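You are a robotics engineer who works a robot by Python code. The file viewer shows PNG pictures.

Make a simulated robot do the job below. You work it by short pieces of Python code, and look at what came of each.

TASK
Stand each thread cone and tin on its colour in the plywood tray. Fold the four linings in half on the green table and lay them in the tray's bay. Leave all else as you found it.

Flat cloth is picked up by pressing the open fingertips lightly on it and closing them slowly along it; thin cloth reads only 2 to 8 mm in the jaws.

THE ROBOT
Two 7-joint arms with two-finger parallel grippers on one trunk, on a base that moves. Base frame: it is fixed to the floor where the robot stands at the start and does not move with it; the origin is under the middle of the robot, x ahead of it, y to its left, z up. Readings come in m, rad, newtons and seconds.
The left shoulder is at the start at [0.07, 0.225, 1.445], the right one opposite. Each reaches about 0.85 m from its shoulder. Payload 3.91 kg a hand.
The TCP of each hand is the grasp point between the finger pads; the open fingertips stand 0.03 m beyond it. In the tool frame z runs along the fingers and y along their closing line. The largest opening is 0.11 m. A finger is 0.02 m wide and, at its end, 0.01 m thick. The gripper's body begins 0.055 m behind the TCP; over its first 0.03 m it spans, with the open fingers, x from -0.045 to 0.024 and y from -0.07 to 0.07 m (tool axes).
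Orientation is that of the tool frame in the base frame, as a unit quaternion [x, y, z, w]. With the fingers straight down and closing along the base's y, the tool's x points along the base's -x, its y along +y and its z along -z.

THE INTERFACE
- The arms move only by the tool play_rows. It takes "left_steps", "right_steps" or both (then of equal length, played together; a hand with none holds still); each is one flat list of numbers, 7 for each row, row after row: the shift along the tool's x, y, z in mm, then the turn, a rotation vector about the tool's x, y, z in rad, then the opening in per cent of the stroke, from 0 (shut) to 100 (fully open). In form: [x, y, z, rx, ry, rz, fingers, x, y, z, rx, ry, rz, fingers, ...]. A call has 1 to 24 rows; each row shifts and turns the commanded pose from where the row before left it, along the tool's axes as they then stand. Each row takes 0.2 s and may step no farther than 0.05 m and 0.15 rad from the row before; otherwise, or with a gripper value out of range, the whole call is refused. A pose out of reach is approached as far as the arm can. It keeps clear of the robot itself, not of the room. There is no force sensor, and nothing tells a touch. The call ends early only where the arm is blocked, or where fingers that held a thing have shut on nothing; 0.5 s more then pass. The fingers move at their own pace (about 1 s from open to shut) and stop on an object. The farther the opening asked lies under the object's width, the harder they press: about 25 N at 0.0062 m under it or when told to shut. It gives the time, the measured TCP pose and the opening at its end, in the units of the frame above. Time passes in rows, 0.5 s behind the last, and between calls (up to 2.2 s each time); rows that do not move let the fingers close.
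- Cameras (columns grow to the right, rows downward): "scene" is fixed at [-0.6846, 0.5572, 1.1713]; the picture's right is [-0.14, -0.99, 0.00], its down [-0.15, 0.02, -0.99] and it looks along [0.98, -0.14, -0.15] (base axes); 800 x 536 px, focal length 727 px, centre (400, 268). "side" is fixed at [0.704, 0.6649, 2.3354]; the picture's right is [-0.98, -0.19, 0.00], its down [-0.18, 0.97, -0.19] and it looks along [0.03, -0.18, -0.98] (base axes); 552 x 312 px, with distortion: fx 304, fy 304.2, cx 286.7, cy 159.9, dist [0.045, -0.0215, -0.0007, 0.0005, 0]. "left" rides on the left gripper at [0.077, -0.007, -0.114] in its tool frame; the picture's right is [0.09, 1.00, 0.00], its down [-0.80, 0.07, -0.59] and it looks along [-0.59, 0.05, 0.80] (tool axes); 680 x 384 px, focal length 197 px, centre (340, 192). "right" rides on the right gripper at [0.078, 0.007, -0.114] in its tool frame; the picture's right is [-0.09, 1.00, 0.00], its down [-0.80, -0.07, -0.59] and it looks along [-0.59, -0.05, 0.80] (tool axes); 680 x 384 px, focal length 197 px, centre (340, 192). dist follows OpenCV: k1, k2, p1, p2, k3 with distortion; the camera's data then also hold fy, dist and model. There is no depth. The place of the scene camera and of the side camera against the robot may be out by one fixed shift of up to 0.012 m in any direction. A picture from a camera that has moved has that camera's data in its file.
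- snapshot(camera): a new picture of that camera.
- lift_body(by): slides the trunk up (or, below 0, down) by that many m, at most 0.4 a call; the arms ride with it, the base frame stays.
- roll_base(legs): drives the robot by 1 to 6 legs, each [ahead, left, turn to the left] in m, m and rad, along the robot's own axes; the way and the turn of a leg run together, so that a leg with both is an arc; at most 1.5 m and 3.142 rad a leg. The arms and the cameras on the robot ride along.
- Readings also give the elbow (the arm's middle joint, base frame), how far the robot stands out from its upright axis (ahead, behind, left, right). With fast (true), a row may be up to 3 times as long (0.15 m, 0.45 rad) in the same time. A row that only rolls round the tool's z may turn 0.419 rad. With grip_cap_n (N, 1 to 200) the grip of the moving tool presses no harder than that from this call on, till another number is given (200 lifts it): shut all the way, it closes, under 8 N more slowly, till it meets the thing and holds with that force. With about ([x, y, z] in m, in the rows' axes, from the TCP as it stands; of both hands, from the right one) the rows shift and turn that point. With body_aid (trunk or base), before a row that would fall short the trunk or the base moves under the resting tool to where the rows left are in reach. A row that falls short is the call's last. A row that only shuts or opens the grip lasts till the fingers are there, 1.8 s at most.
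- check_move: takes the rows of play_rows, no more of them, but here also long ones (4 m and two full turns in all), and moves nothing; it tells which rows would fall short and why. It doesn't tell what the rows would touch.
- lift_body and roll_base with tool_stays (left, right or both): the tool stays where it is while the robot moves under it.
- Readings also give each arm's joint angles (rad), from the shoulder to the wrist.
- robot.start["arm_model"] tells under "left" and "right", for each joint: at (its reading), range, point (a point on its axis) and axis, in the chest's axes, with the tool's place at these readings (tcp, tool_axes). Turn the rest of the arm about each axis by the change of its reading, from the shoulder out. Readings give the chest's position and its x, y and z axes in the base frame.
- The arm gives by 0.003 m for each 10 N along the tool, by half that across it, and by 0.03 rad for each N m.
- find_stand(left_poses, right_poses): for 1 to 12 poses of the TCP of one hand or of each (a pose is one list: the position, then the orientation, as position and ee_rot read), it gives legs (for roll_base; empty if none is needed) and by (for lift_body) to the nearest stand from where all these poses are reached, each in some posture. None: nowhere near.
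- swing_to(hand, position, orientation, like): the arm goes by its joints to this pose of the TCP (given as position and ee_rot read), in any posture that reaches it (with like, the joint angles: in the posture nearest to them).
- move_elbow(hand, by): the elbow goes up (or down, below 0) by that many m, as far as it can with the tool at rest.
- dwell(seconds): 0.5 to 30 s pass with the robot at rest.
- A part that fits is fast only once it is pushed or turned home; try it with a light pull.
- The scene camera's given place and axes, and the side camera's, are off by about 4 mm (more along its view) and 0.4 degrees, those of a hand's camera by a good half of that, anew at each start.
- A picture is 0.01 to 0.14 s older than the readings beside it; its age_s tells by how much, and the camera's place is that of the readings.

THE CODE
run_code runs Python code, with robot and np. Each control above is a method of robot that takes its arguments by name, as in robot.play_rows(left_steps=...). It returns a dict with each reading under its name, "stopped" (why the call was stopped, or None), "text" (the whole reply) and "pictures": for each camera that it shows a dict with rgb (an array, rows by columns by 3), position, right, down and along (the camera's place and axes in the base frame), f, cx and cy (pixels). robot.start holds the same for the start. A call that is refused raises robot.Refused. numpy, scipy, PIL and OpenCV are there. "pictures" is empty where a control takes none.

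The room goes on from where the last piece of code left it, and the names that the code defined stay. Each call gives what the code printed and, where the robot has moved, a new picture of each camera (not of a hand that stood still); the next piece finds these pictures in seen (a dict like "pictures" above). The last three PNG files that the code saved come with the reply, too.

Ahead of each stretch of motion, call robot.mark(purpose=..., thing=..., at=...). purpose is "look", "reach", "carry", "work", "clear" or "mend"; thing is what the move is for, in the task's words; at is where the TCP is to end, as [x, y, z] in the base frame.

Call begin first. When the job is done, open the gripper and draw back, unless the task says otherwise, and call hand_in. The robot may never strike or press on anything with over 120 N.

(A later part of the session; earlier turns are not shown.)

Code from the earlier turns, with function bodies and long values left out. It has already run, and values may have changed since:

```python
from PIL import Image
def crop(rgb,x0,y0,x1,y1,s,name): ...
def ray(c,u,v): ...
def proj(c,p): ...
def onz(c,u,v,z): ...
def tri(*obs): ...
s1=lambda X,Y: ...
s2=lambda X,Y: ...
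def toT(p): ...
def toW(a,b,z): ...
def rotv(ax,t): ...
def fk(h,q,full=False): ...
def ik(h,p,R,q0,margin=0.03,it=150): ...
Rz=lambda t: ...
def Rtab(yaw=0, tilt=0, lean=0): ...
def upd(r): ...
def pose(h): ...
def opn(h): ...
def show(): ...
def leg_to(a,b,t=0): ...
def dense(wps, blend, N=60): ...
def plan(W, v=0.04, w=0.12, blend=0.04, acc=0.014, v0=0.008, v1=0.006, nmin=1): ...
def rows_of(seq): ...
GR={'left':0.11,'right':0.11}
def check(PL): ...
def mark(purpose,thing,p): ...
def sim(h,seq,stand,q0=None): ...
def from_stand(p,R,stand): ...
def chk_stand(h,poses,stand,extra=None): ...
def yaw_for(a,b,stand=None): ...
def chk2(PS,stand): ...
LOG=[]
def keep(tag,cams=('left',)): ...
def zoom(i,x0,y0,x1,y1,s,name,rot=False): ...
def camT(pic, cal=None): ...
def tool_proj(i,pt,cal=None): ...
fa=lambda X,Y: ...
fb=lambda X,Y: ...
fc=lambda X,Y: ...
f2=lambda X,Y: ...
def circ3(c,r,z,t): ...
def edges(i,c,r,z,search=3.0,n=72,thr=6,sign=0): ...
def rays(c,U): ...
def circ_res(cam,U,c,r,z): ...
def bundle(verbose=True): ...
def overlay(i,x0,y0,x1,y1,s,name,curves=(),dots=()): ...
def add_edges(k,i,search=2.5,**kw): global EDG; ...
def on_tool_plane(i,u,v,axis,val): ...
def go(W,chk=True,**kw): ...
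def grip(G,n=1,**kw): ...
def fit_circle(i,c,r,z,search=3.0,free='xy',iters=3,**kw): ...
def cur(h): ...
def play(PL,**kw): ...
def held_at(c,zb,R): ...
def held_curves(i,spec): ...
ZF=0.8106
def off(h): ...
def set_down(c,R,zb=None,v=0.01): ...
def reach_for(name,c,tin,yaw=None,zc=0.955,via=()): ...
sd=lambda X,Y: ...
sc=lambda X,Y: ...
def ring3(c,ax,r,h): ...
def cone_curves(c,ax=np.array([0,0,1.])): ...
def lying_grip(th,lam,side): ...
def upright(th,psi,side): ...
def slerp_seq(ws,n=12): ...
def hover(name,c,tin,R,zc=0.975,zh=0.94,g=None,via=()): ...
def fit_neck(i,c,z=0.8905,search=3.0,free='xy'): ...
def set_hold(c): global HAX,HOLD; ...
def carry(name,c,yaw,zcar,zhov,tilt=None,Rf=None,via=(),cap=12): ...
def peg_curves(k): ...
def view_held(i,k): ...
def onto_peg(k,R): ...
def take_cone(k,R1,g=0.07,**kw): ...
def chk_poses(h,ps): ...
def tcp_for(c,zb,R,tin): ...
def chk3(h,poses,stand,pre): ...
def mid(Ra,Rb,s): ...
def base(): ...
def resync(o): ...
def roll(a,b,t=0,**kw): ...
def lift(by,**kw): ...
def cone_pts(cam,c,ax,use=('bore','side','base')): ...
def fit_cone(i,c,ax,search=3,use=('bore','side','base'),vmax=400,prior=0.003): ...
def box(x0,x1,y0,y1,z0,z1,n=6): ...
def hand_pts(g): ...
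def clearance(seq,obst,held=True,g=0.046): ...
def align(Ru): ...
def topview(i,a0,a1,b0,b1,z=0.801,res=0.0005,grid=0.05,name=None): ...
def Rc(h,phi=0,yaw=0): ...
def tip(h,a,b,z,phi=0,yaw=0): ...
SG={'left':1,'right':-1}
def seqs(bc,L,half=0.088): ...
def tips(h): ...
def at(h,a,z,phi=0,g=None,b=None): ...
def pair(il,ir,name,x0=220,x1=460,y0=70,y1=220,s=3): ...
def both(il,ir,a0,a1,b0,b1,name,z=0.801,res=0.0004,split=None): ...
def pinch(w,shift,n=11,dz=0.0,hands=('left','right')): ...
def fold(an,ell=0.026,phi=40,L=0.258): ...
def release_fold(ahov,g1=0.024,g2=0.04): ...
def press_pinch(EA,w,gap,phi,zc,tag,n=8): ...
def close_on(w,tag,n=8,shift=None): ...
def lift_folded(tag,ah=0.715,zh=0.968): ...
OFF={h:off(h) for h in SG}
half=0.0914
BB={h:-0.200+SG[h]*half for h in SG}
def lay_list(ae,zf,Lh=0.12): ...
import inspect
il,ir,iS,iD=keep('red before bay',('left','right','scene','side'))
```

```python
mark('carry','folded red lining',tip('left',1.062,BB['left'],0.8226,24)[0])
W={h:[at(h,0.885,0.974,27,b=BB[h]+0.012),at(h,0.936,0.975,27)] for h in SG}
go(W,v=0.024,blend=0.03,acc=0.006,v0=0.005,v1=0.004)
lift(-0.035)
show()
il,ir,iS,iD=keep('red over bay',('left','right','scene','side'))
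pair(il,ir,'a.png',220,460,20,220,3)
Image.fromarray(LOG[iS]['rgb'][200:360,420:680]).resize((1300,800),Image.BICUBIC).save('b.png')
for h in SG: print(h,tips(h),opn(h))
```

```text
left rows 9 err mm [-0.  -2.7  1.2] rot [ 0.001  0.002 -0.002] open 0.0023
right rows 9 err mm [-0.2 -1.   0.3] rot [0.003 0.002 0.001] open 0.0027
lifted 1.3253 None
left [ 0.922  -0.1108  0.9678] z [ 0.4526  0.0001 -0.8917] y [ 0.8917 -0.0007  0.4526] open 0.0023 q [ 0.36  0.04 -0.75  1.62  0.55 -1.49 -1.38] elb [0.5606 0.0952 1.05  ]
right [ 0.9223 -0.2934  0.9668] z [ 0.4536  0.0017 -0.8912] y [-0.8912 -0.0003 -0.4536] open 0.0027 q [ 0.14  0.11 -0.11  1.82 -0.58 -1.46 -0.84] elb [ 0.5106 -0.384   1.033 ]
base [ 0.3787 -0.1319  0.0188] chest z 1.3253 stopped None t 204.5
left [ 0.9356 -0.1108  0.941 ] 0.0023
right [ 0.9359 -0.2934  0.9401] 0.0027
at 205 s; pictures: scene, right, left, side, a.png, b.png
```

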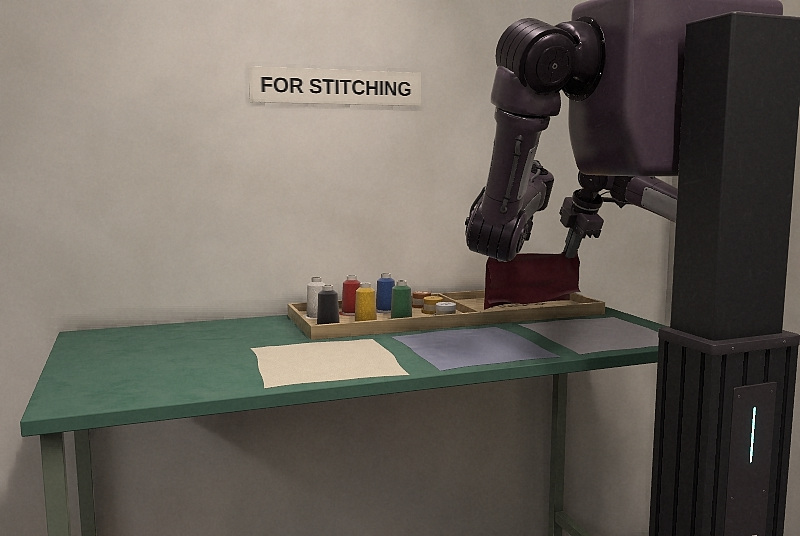

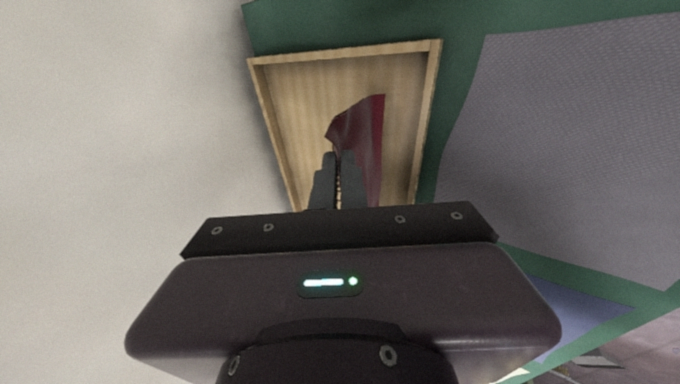

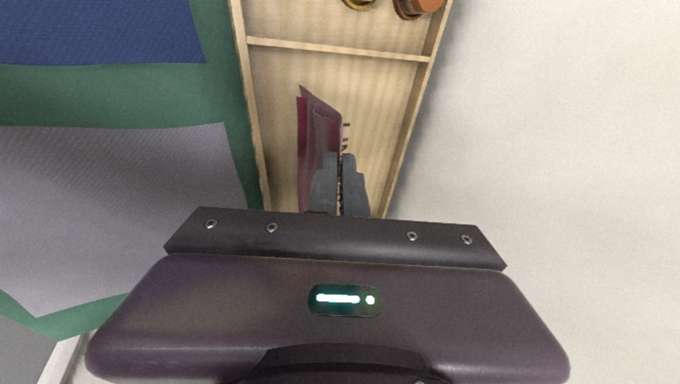

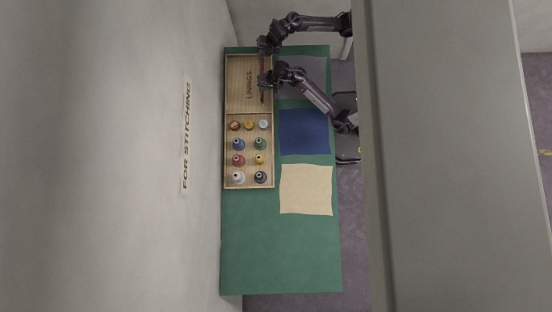

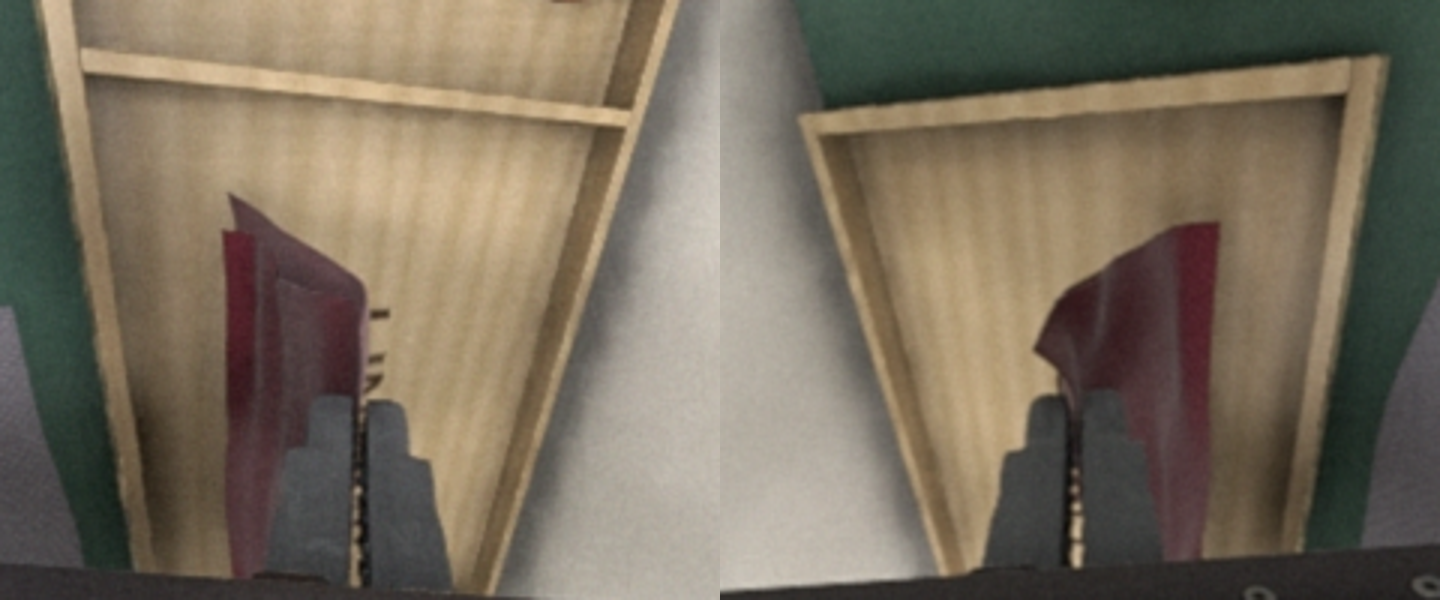

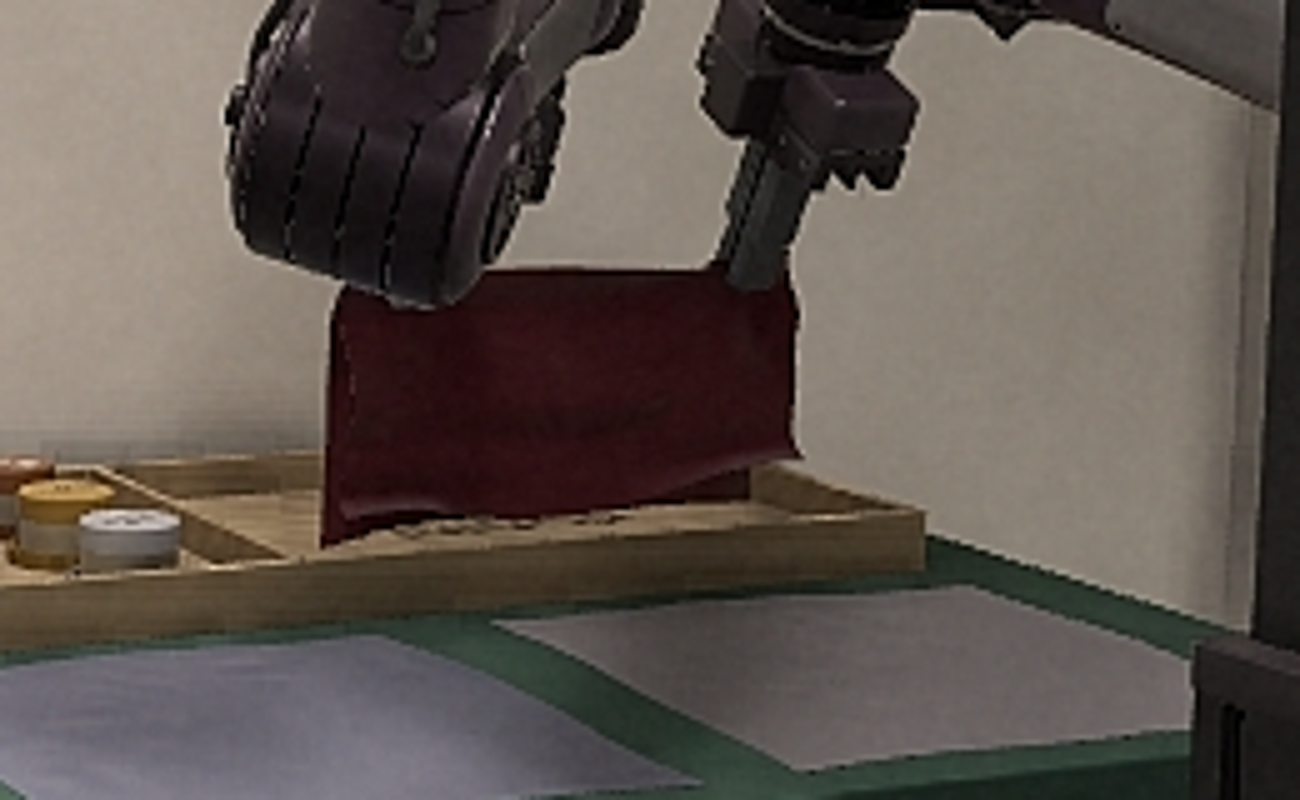

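```python
LL=lay_list(0.94,ZF)
W={h:[at(h,a,z,phi) for a,z,phi in LL[1:]] for h in SG}
go(W,v=0.016,blend=0.025,acc=0.005,v0=0.005,v1=0.003)
show()
il,ir,iS,iD=keep('red laid',('left','right','scene','side'))
pair(il,ir,'a.png',160,460,20,220,3)
both(il,ir,0.87,1.14,-0.38,-0.02,'b.png',z=ZF+0.002,res=0.0004)
for h in SG: print(h,tips(h),opn(h))
```

```text
left rows 13 err mm [ 0.5 -0.9  0.4] rot [ 0.001 -0.005 -0.002] open 0.0023
right rows 13 err mm [ 0.1 -0.8  0.5] rot [ 0.    -0.005  0.001] open 0.003
left [ 1.0503 -0.1085  0.8493] z [ 0.4116  0.0003 -0.9114] y [ 0.9114 -0.0019  0.4116] open 0.0023 q [ 0.71 -0.23 -0.42  0.63  0.14 -0.97 -1.24] elb [0.6443 0.023  1.117 ]
right [ 1.0502 -0.2931  0.8502] z [ 0.4115  0.0009 -0.9114] y [-0.9114 -0.0008 -0.4115] open 0.003 q [ 0.58  0.15 -0.36  0.95 -0.36 -1.02 -0.9 ] elb [ 0.6292 -0.3891  1.088 ]
base [ 0.3806 -0.1322  0.0188] chest z 1.3254 stopped None t 208.4
left [ 1.0626 -0.1085  0.822 ] 0.0023
right [ 1.0626 -0.2931  0.8229] 0.003
at 208 s; pictures: scene, right, left, side, a.png, b.png
```

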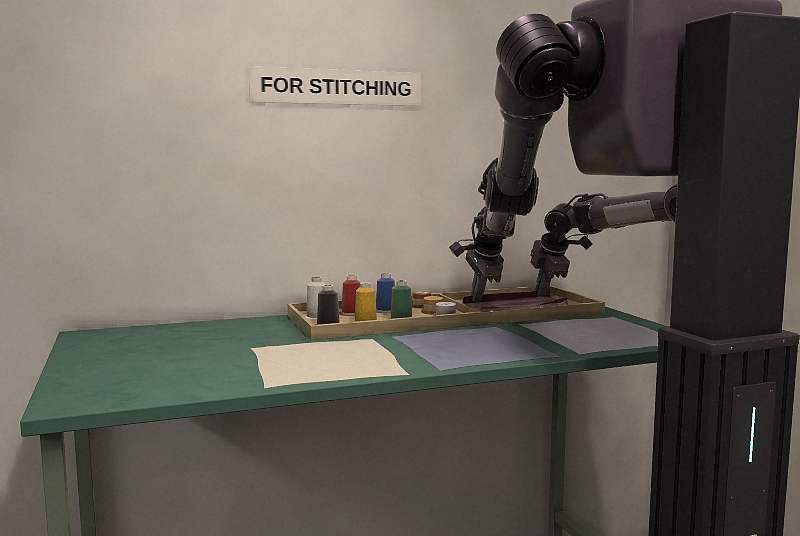

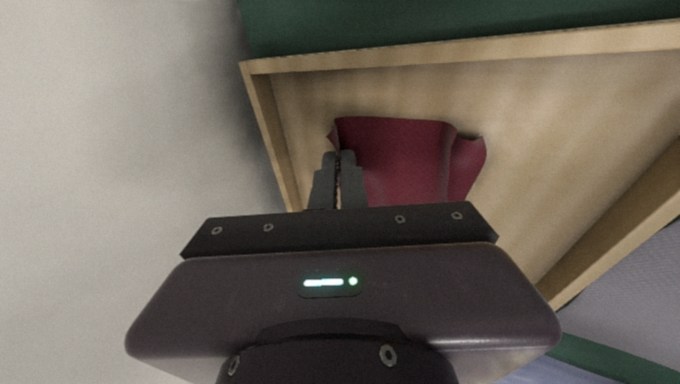

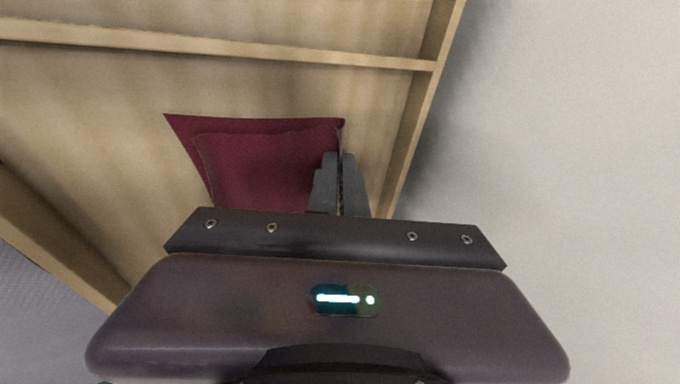

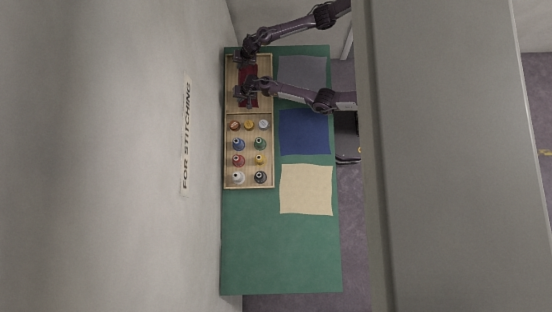

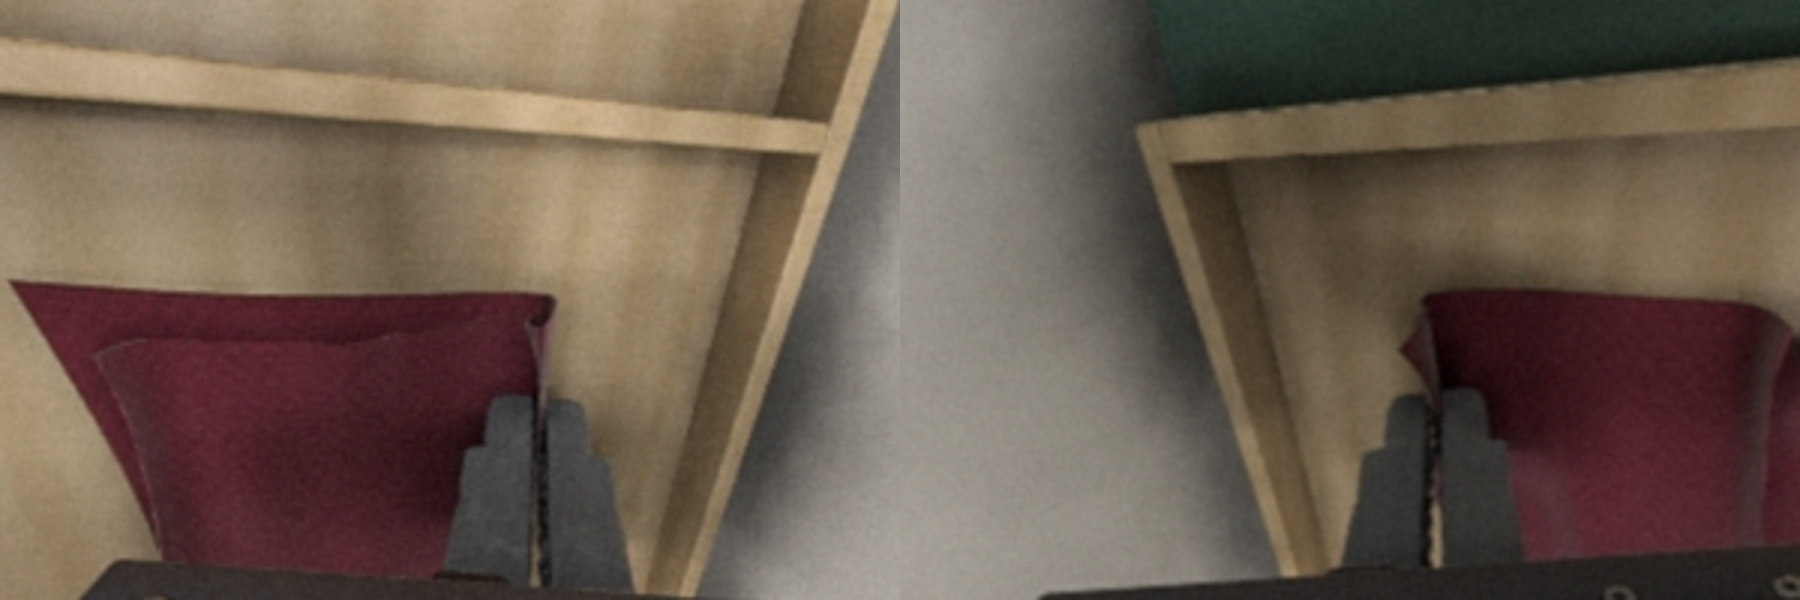

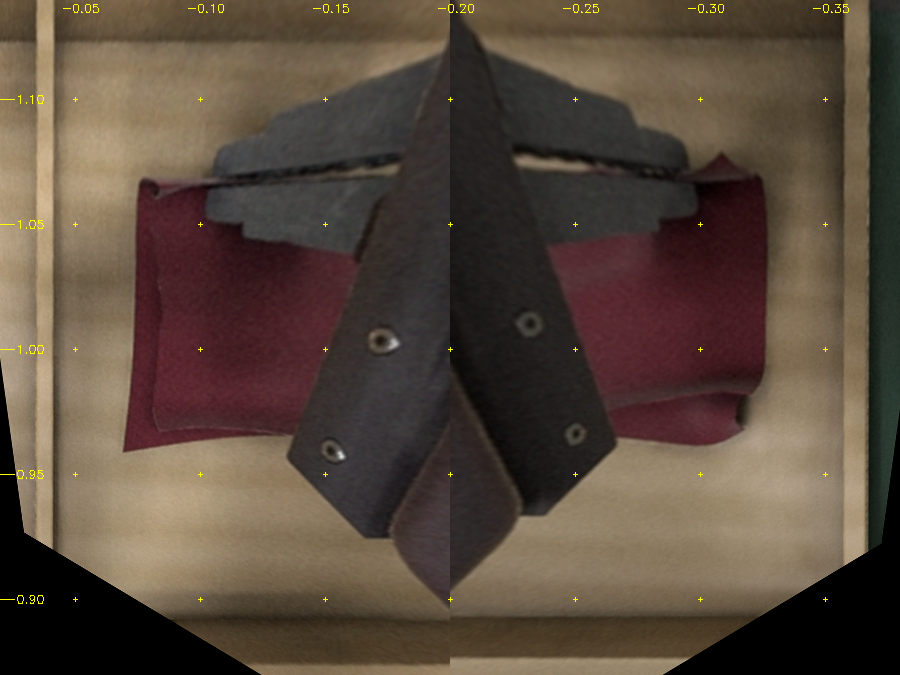

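```python
def crop(i,x0,x1,y0,y1,s,gain=1.0,gam=1.0):
    im=LOG[i]['rgb'][y0:y1,x0:x1].astype(float)/255
    im=np.clip(im*gain,0,1)**gam
    return np.array(Image.fromarray((im*255).astype(np.uint8)).resize(((x1-x0)*s,(y1-y0)*s),Image.BICUBIC))
Image.fromarray(crop(ir,310,510,100,220,7,1.5,0.8)).save('a.png')
Image.fromarray(crop(il,150,370,100,220,7,1.5,0.8)).save('b.png')
Image.fromarray(crop(iS,450,590,275,325,11,1.6,0.8)).save('c.png')
```

```text
at 208 s; pictures: a.png, b.png, c.png
```

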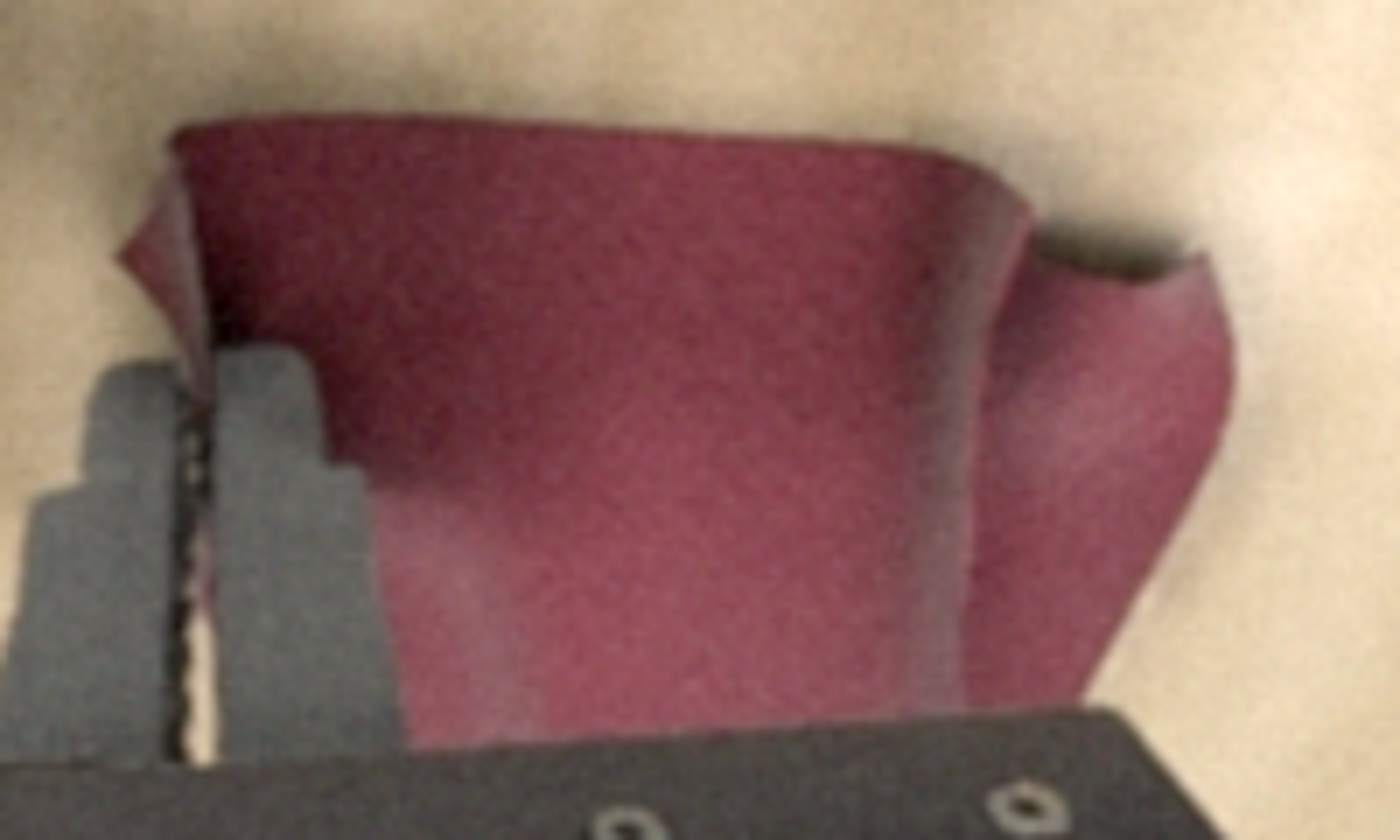

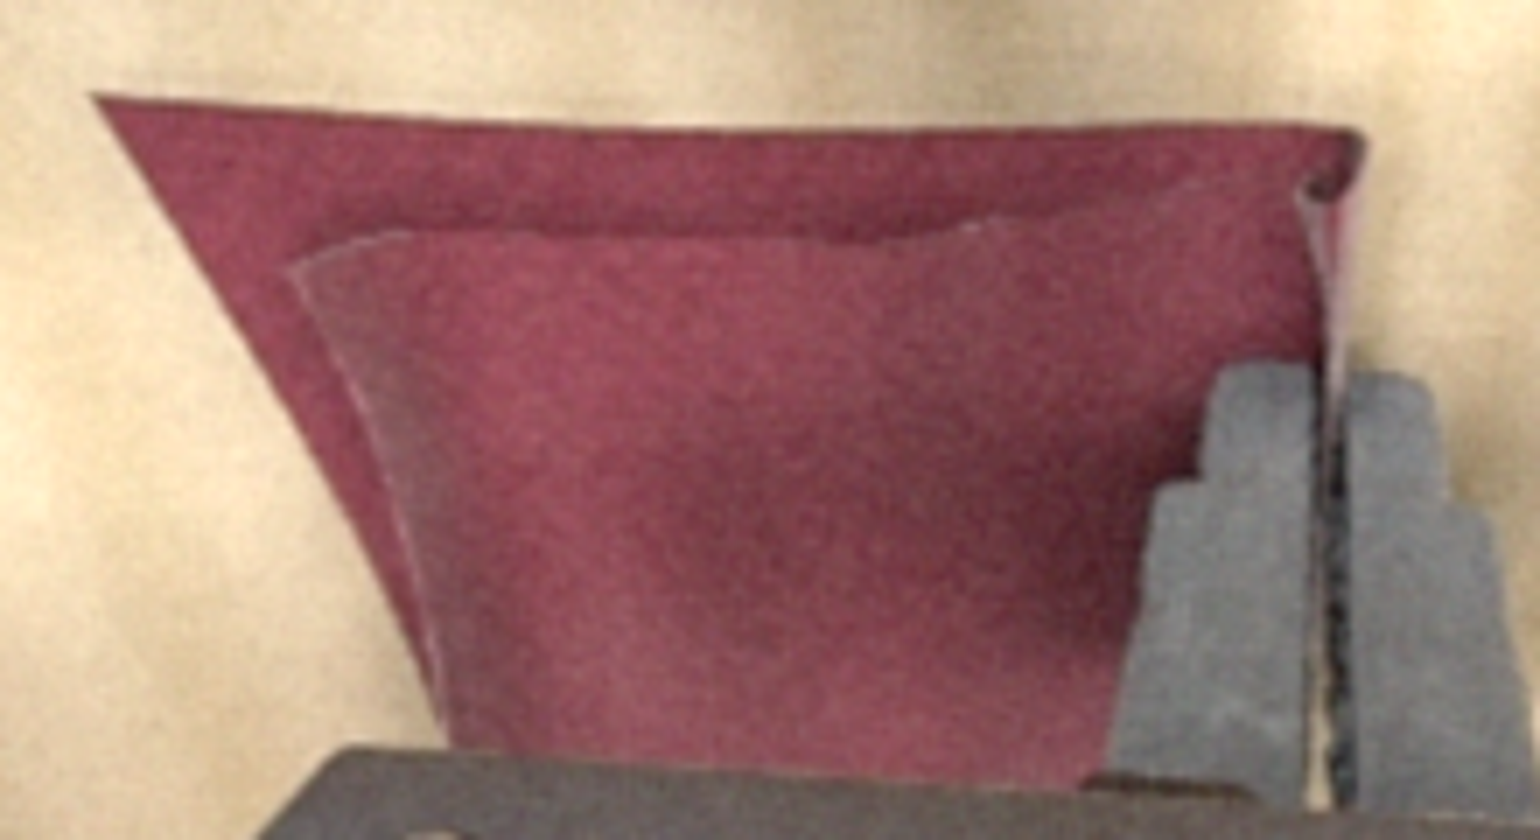

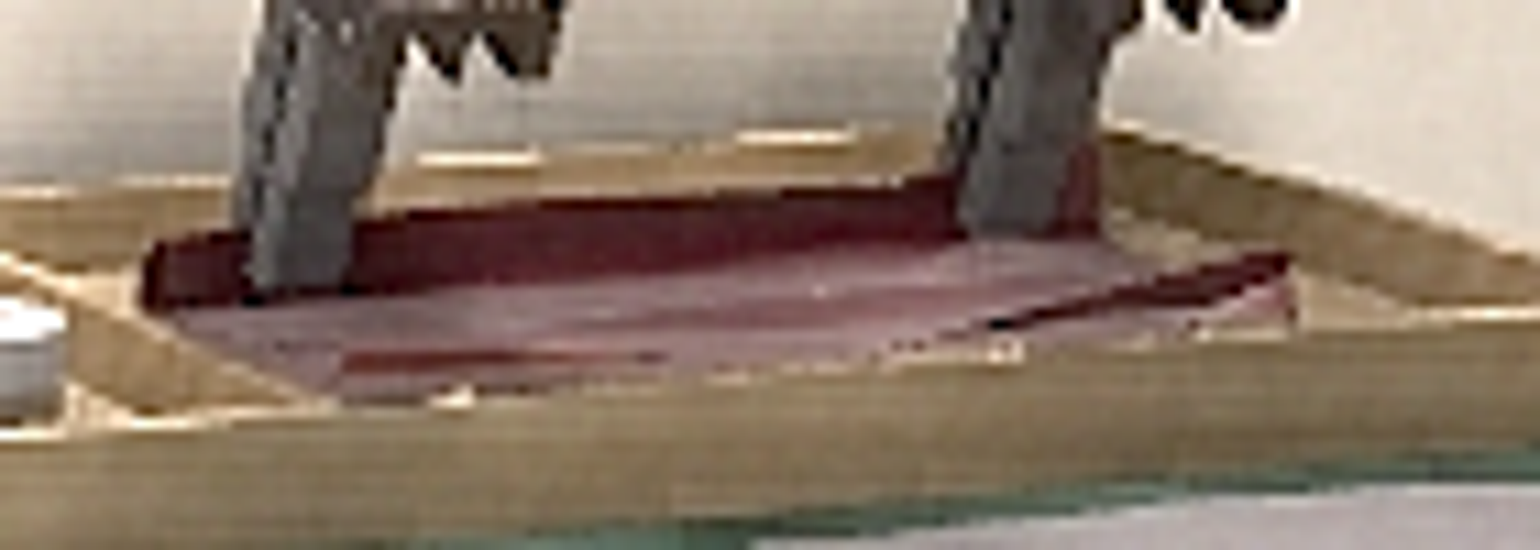

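```python
mark('clear','folded red lining',tip('left',1.07,BB['left'],0.826,24)[0])
def open_far(g1=0.02,da=0.003):
    PL={}
    for h in SG:
        p,R,_=cur(h);y=R[:,1]*np.sign(R[0,1]);d=y*(g1/2-0.001)+[da,0,0]
        PL[h]=[(p,R,0),(p,R,g1),(p+d*0.5,R,g1),(p+d,R,g1)]
    t=check(PL);print(t);assert t.startswith('every');play(PL)
open_far()
il,ir,iS,iD=keep('red released',('left','right','scene','side'))
pair(il,ir,'a.png',160,500,80,220,3)
Image.fromarray(crop(iS,450,590,275,325,11,1.6,0.8)).save('c.png')
for h in SG: print(h,tips(h),opn(h))
```

```text
every row is in reach
left rows 3 err mm [ 1.  -0.2  0.7] rot [ 0.001 -0.005 -0.002] open 0.0203
right rows 3 err mm [-0.3 -1.  -0.1] rot [ 0.    -0.005  0.001] open 0.0201
left [ 1.0743 -0.1078  0.8259] 0.0203
right [ 1.0735 -0.2933  0.8259] 0.0201
at 210 s; pictures: scene, right, left, side, c.png
```

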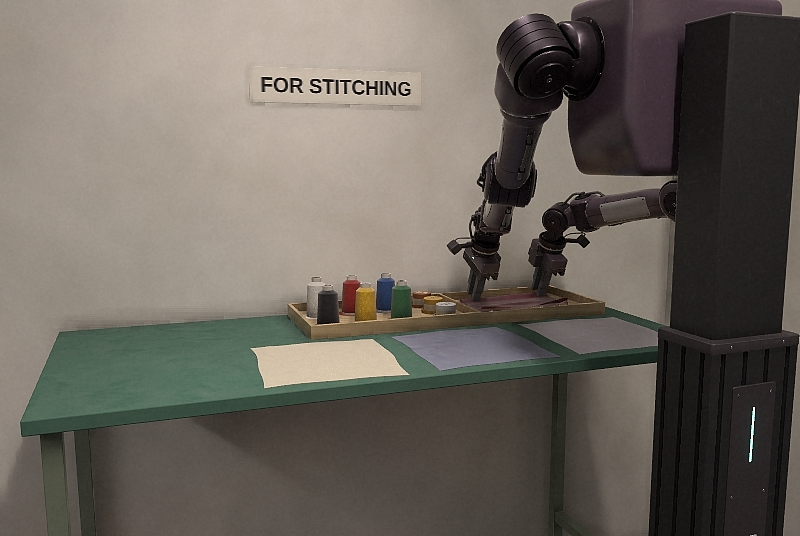

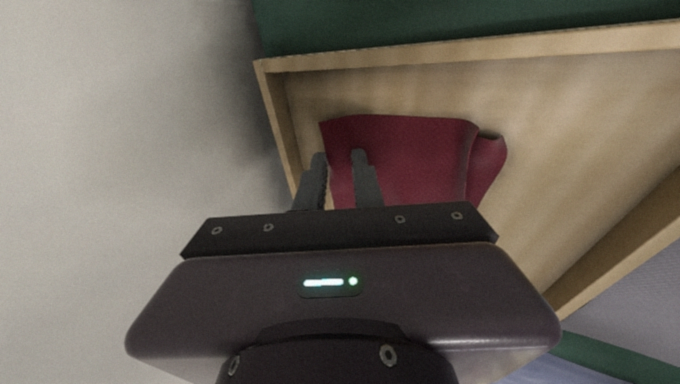

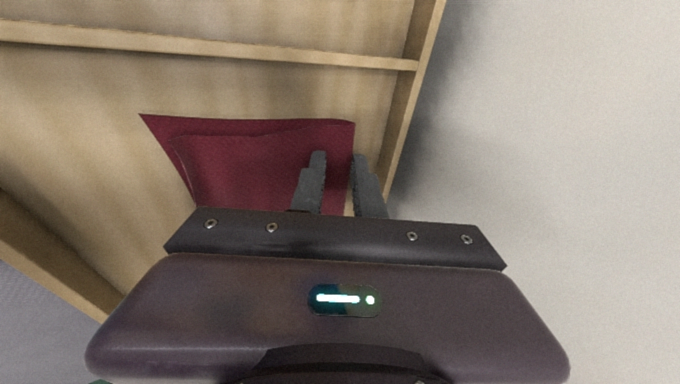

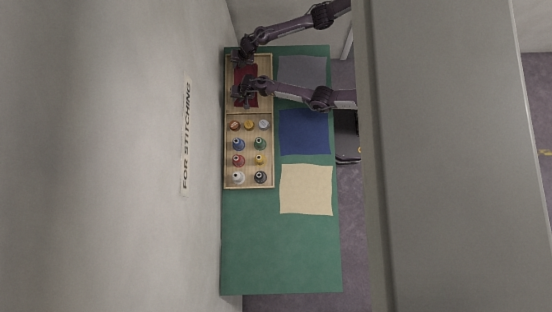

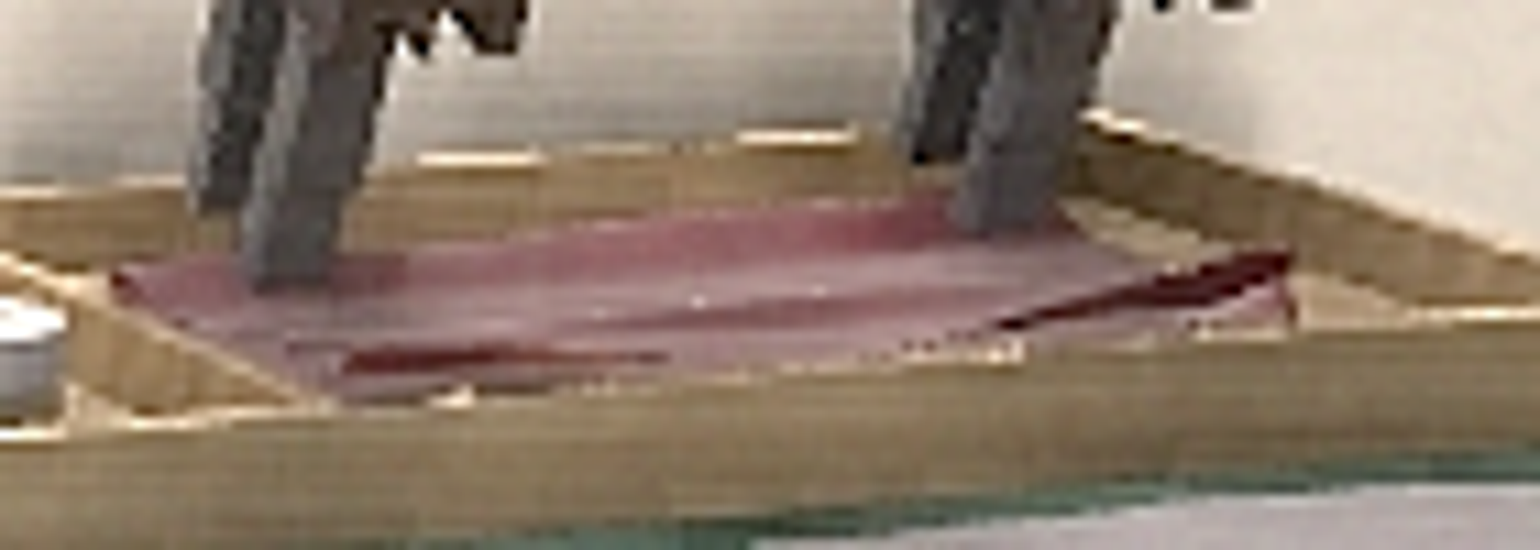

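```python
GREY=dict(NL=(0.596,-0.1065),NR=(0.586,-0.353),FL=(0.8565,-0.116),FR=(0.848,-0.367))
bc=(GREY['FL'][1]+GREY['FR'][1])/2; half=(GREY['FL'][1]-GREY['FR'][1])/2-0.033
SF=(0.28,-0.237,0)
b0=base(); print(b0,bc,half)
da=b0[0]-SF[0]; db=b0[1]-SF[1]
BN={'left':bc+half,'right':bc-half}
mark('clear','folded red lining',tip('left',0.845+da,BN['left']+db,0.875,0)[0])
W={h:[at(h,1.066,0.862,22,0.024),at(h,1.0,0.888,10,0.034,b=(BB[h]+BN[h]+db)/2),at(h,0.845+da,0.872,-1.5,0.04,b=BN[h]+db)] for h in SG}
PS={h:[tip(h,a,BN[h],z,phi) for a,z,phi in [(0.845,0.872,-1.5),(0.845,0.80,-1.5),(0.78,0.86,8),(0.72,0.89,19),(0.66,0.86,31),(0.62,0.819,40),(0.595,0.836,36),(0.60,0.872,26),(0.715,0.872,4),(0.715,0.80,-2.6),(0.715,0.968,25)]] for h in SG}
print(chk2(PS,SF))
go(W,v=[0.018,0.03,0.03],blend=0.03,acc=0.008,v0=0.006)
il,ir,iS,iD=keep('red in bay',('left','right','scene','side'))
both(il,ir,0.87,1.14,-0.38,-0.02,'b.png',z=ZF+0.002,res=0.0004,split=-0.19)
Image.fromarray(crop(iS,450,590,275,325,11,1.6,0.8)).save('c.png')
show()
```

```text
(np.float64(0.3806936146758634), np.float64(-0.13226114979473486), np.float64(0.018848134108606224)) -0.2415 0.0925
Traceback (most recent call last):
  File "code80", line 10, in <module>
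    print(chk2(PS,SF))
          ~~~~^^^^^^^
  File "code14", line 6, in chk2
    seq=[cur(h)]+[(*from_stand(p,R,stand),0.06) for p,R in ps]
                    ~~~~~~~~~~^^^^^^^^^^^
  File "code6", line 4, in from_stand
    a,b,t,cz=stand;a0,b0,t0=base();z0=ST['r']['chest position'][2]
    ^^^^^^^^
ValueError: not enough values to unpack (expected 4, got 3)
at 210 s; pictures: none, as the robot has not moved
```

```python
for cz in (1.325,1.36): print(cz,chk2(PS,(*SF,cz)))
go(W,v=[0.018,0.03,0.03],blend=0.03,acc=0.008,v0=0.006)
il,ir,iS,iD=keep('red in bay',('left','right','scene','side'))
both(il,ir,0.87,1.14,-0.38,-0.02,'b.png',z=ZF+0.002,res=0.0004,split=-0.19)
Image.fromarray(crop(iS,450,590,275,325,11,1.6,0.8)).save('c.png')
show()
```

```text
1.325 every row is in reach
1.36 every row is in reach
left rows 9 err mm [ 0.3 -0.8  0.7] rot [ 0.004 -0.005  0.001] open 0.0393
right rows 9 err mm [ 0.1 -0.4  0.2] rot [ 0.004 -0.002  0.003] open 0.041
left [ 0.9468 -0.0441  0.9016] z [-0.0209  0.0036 -0.9998] y [ 0.9998  0.0006 -0.0209] open 0.0393 q [ 0.5  -0.14 -0.26  1.17  0.04 -1.7  -1.33] elb [0.5991 0.0511 1.074 ]
right [ 0.947  -0.2306  0.9019] z [-0.0238  0.0039 -0.9997] y [-0.9997 -0.0034  0.0237] open 0.041 q [ 0.5  -0.13 -0.04  1.17 -0.63 -1.72 -0.83] elb [ 0.6078 -0.3129  1.074 ]
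base [ 0.3803 -0.1314  0.0188] chest z 1.3254 stopped None t 213.0
at 213 s; pictures: scene, right, left, side, b.png, c.png
```

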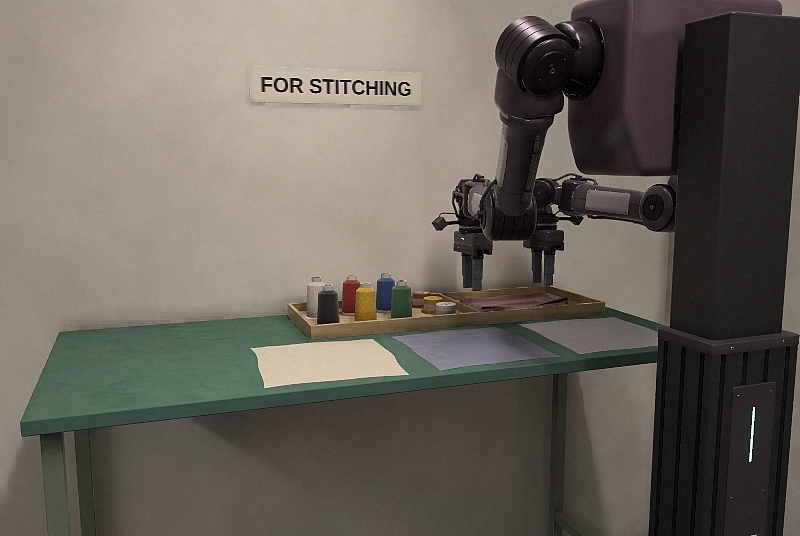

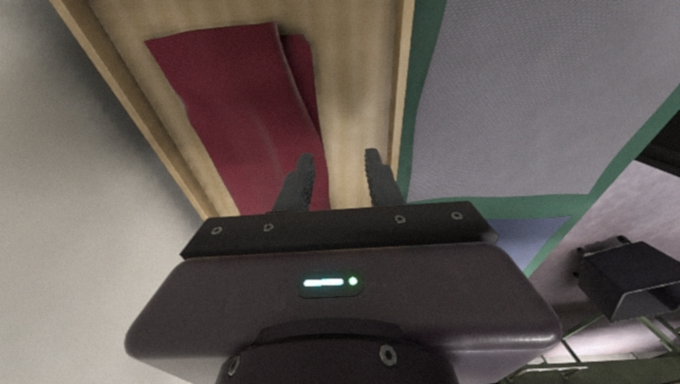

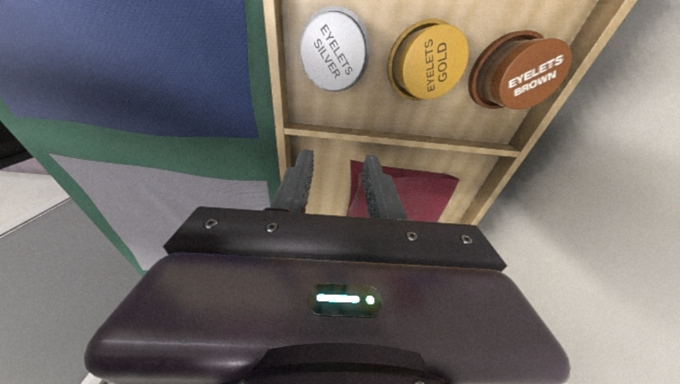

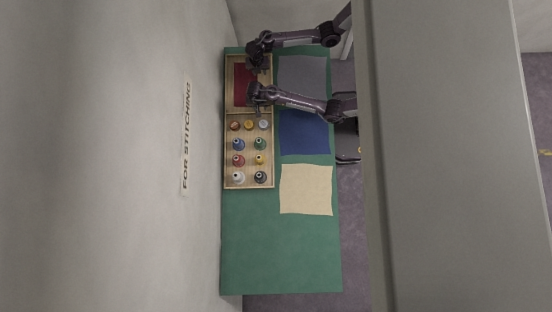

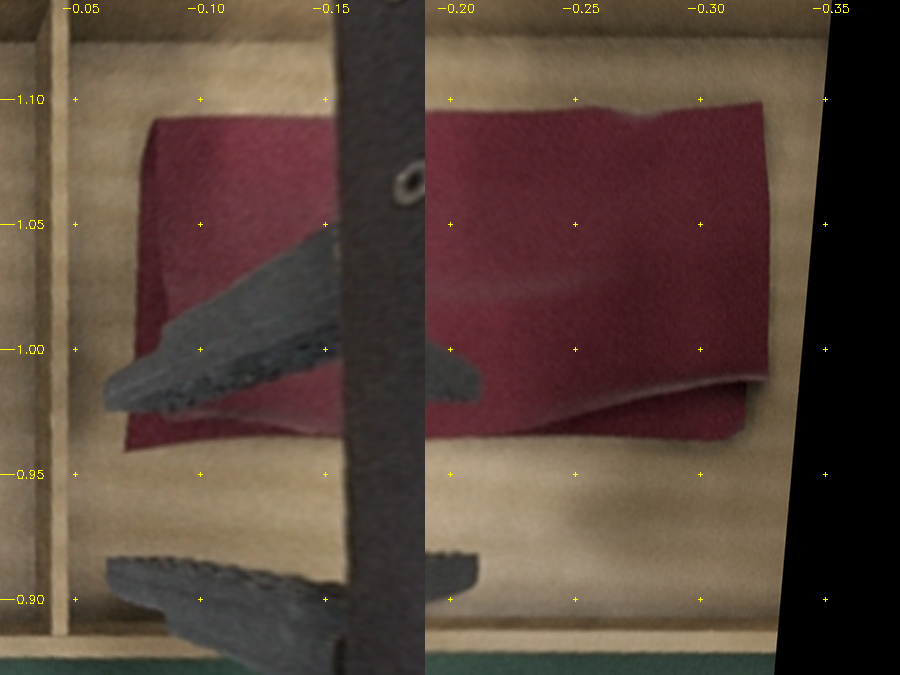

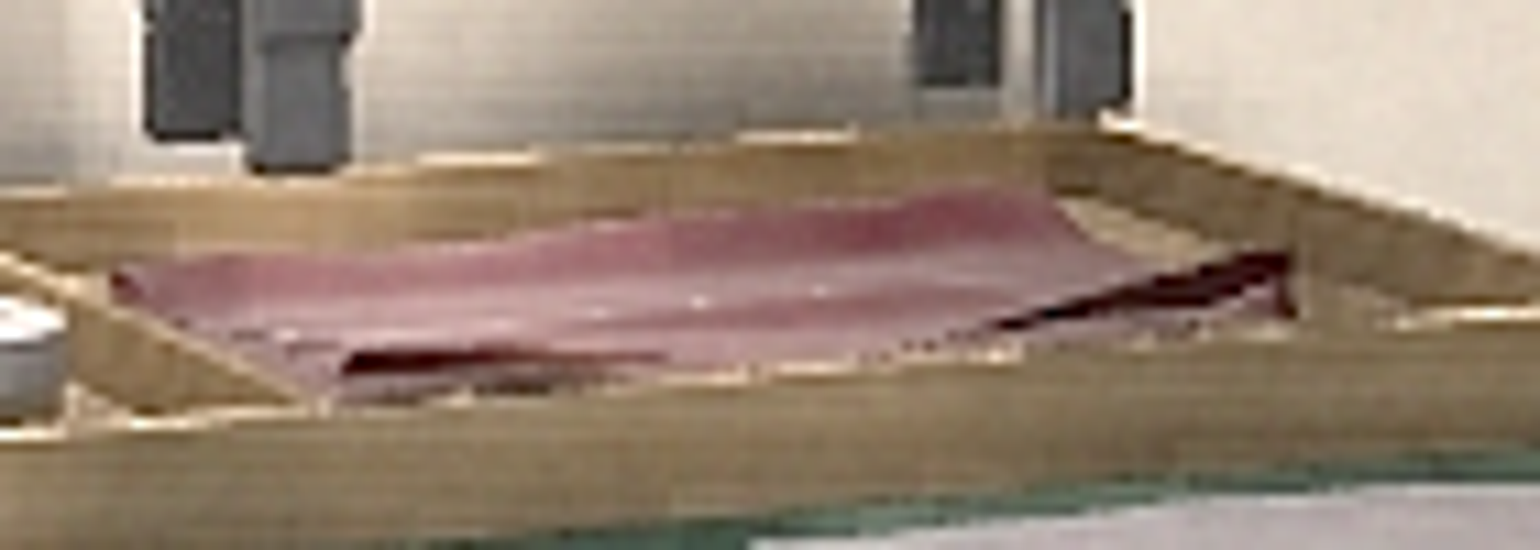

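```python
print([(i,LOG[i]['tag'],LOG[i]['cam']) for i in range(len(LOG)-12,len(LOG))])
Image.fromarray(crop(ir,230,350,10,110,10,1.8,0.8)).save('a.png')
Image.fromarray(crop(ir-4,420,540,100,200,10,1.6,0.8)).save('b.png')
```

```text
[(99, 'red laid', 'left'), (100, 'red laid', 'right'), (101, 'red laid', 'scene'), (102, 'red laid', 'side'), (103, 'red released', 'left'), (104, 'red released', 'right'), (105, 'red released', 'scene'), (106, 'red released', 'side'), (107, 'red in bay', 'left'), (108, 'red in bay', 'right'), (109, 'red in bay', 'scene'), (110, 'red in bay', 'side')]
at 213 s; pictures: a.png, b.png
```

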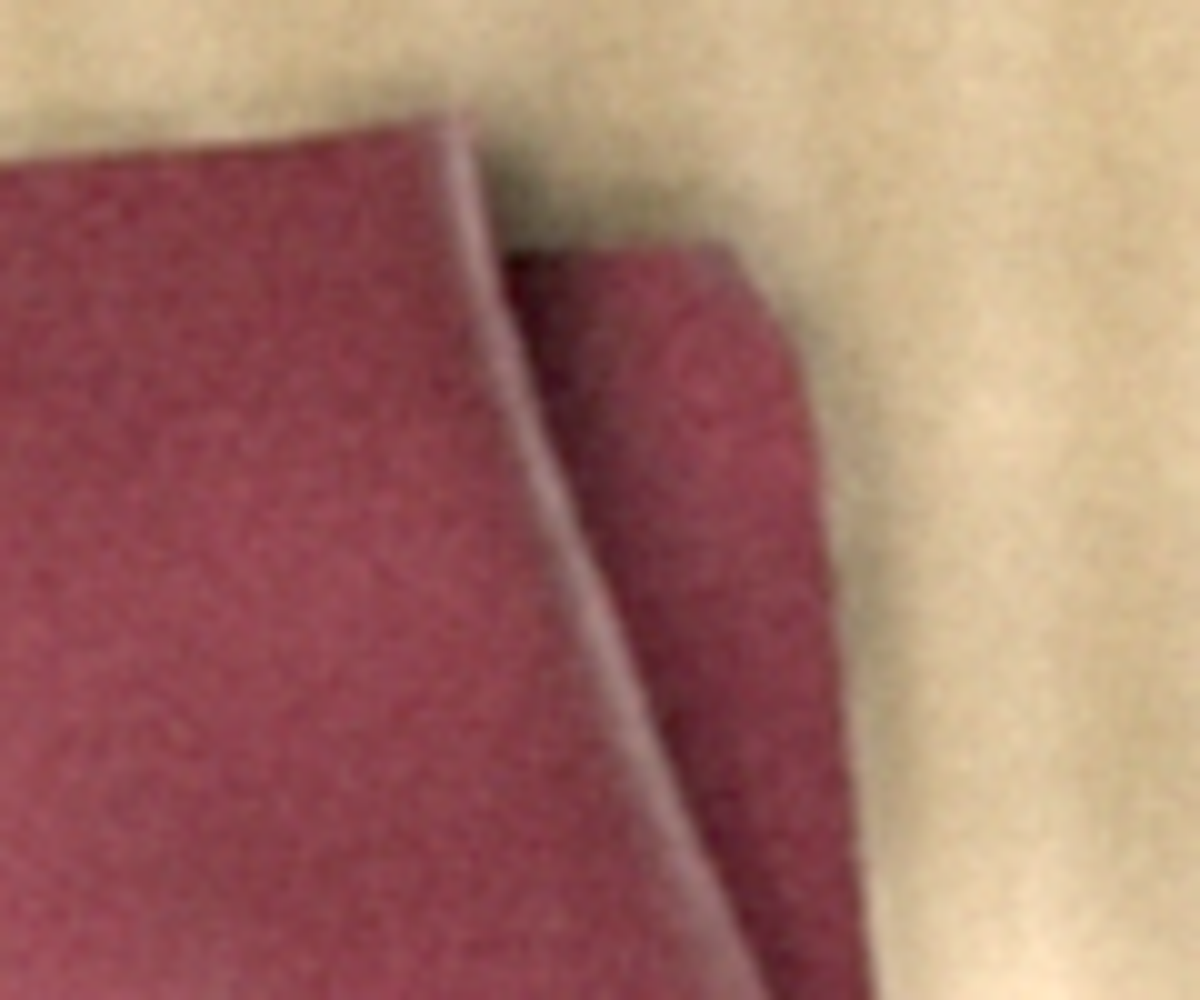

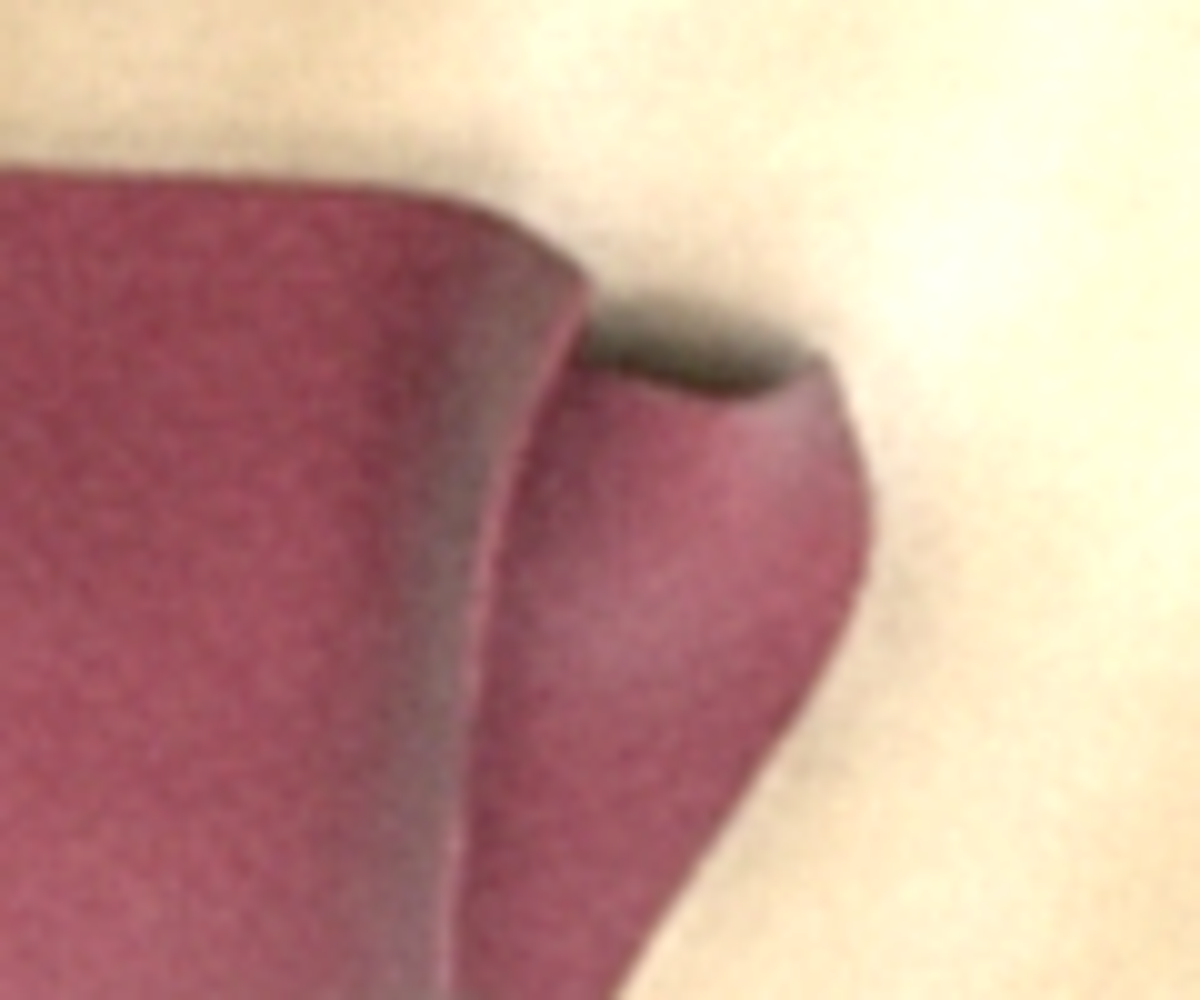

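```python
c1,c2,c3=camT(LOG[104]),camT(LOG[108]),camT(LOG[109])
print('top corner',tri((c1,479.2,128.3),(c2,275.5,21.5)),tri((c1,479.2,128.3),(c2,275.5,21.5),(c3,567,298)))
print('bottom corner',tri((c1,502.3,135.2),(c2,303,34.8)))
print('root',tri((c1,464,119.7),(c2,268,23)))
print(c1['position'],c2['position'])
```

```text
top corner (array([ 0.9848, -0.3262,  0.8281]), [0.0006, 0.0006]) (array([ 0.9848, -0.3259,  0.8258]), [0.0009, 0.0009, 0.0004])
bottom corner (array([ 0.9685, -0.3173,  0.8115]), [0.0002, 0.0002])
root (array([ 0.9926, -0.3271,  0.818 ]), [0.0011, 0.0011])
[ 1.0069 -0.3707  0.9581] [ 0.9438 -0.3079  1.0203]
at 213 s; pictures: none, as the robot has not moved
```

```python
mark('reach','grey lining',tip('left',0.848,BN['left'],0.801,-1.5)[0])
roll(*SF)
BB.update(BN)
OFF={h:off(h) for h in SG}
for h in SG: print(h,tips(h),OFF[h])
go({h:[at(h,0.843,0.842,-1.5,0.04)] for h in SG},v=0.014,acc=0.006,v0=0.005,v1=0.003)
OFF={h:off(h) for h in SG}
il,ir=keep('grey hover',('left','right'))
both(il,ir,0.56,0.90,-0.40,-0.08,'b.png',res=0.0004,split=-0.24)
both(il,ir,0.81,0.90,-0.39,-0.09,'a.png',res=0.0002,split=-0.24)
show()
```

```text
rolled [ 0.2801 -0.2362 -0.0043] None
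left [ 0.8479 -0.1618  0.8711] [ 0.0003 -0.0008  0.0007]
right [ 0.8439 -0.3483  0.8718] [ 0.0001 -0.0004  0.0002]
left rows 4 err mm [ 0.4 -0.2  0. ] rot [ 0.001  0.001 -0.004] open 0.0393
right rows 4 err mm [ 0.1 -0.   0.3] rot [0.001 0.001 0.001] open 0.041
left [ 0.8439 -0.1484  0.8713] z [-0.0269  0.0015 -0.9996] y [ 0.9996 -0.0038 -0.0269] open 0.0393 q [ 0.47 -0.13 -0.24  1.13  0.03 -1.63 -1.33] elb [ 0.4958 -0.0535  1.069 ]
right [ 0.8438 -0.3336  0.8721] z [-0.0269  0.0014 -0.9996] y [-0.9996 -0.0006  0.0269] open 0.041 q [ 0.51 -0.11 -0.11  1.07 -0.61 -1.62 -0.82] elb [ 0.5074 -0.4273  1.076 ]
base [ 0.2806 -0.2357 -0.0041] chest z 1.3254 stopped None t 216.1
at 216 s; pictures: scene, right, left, side, b.png, a.png
```

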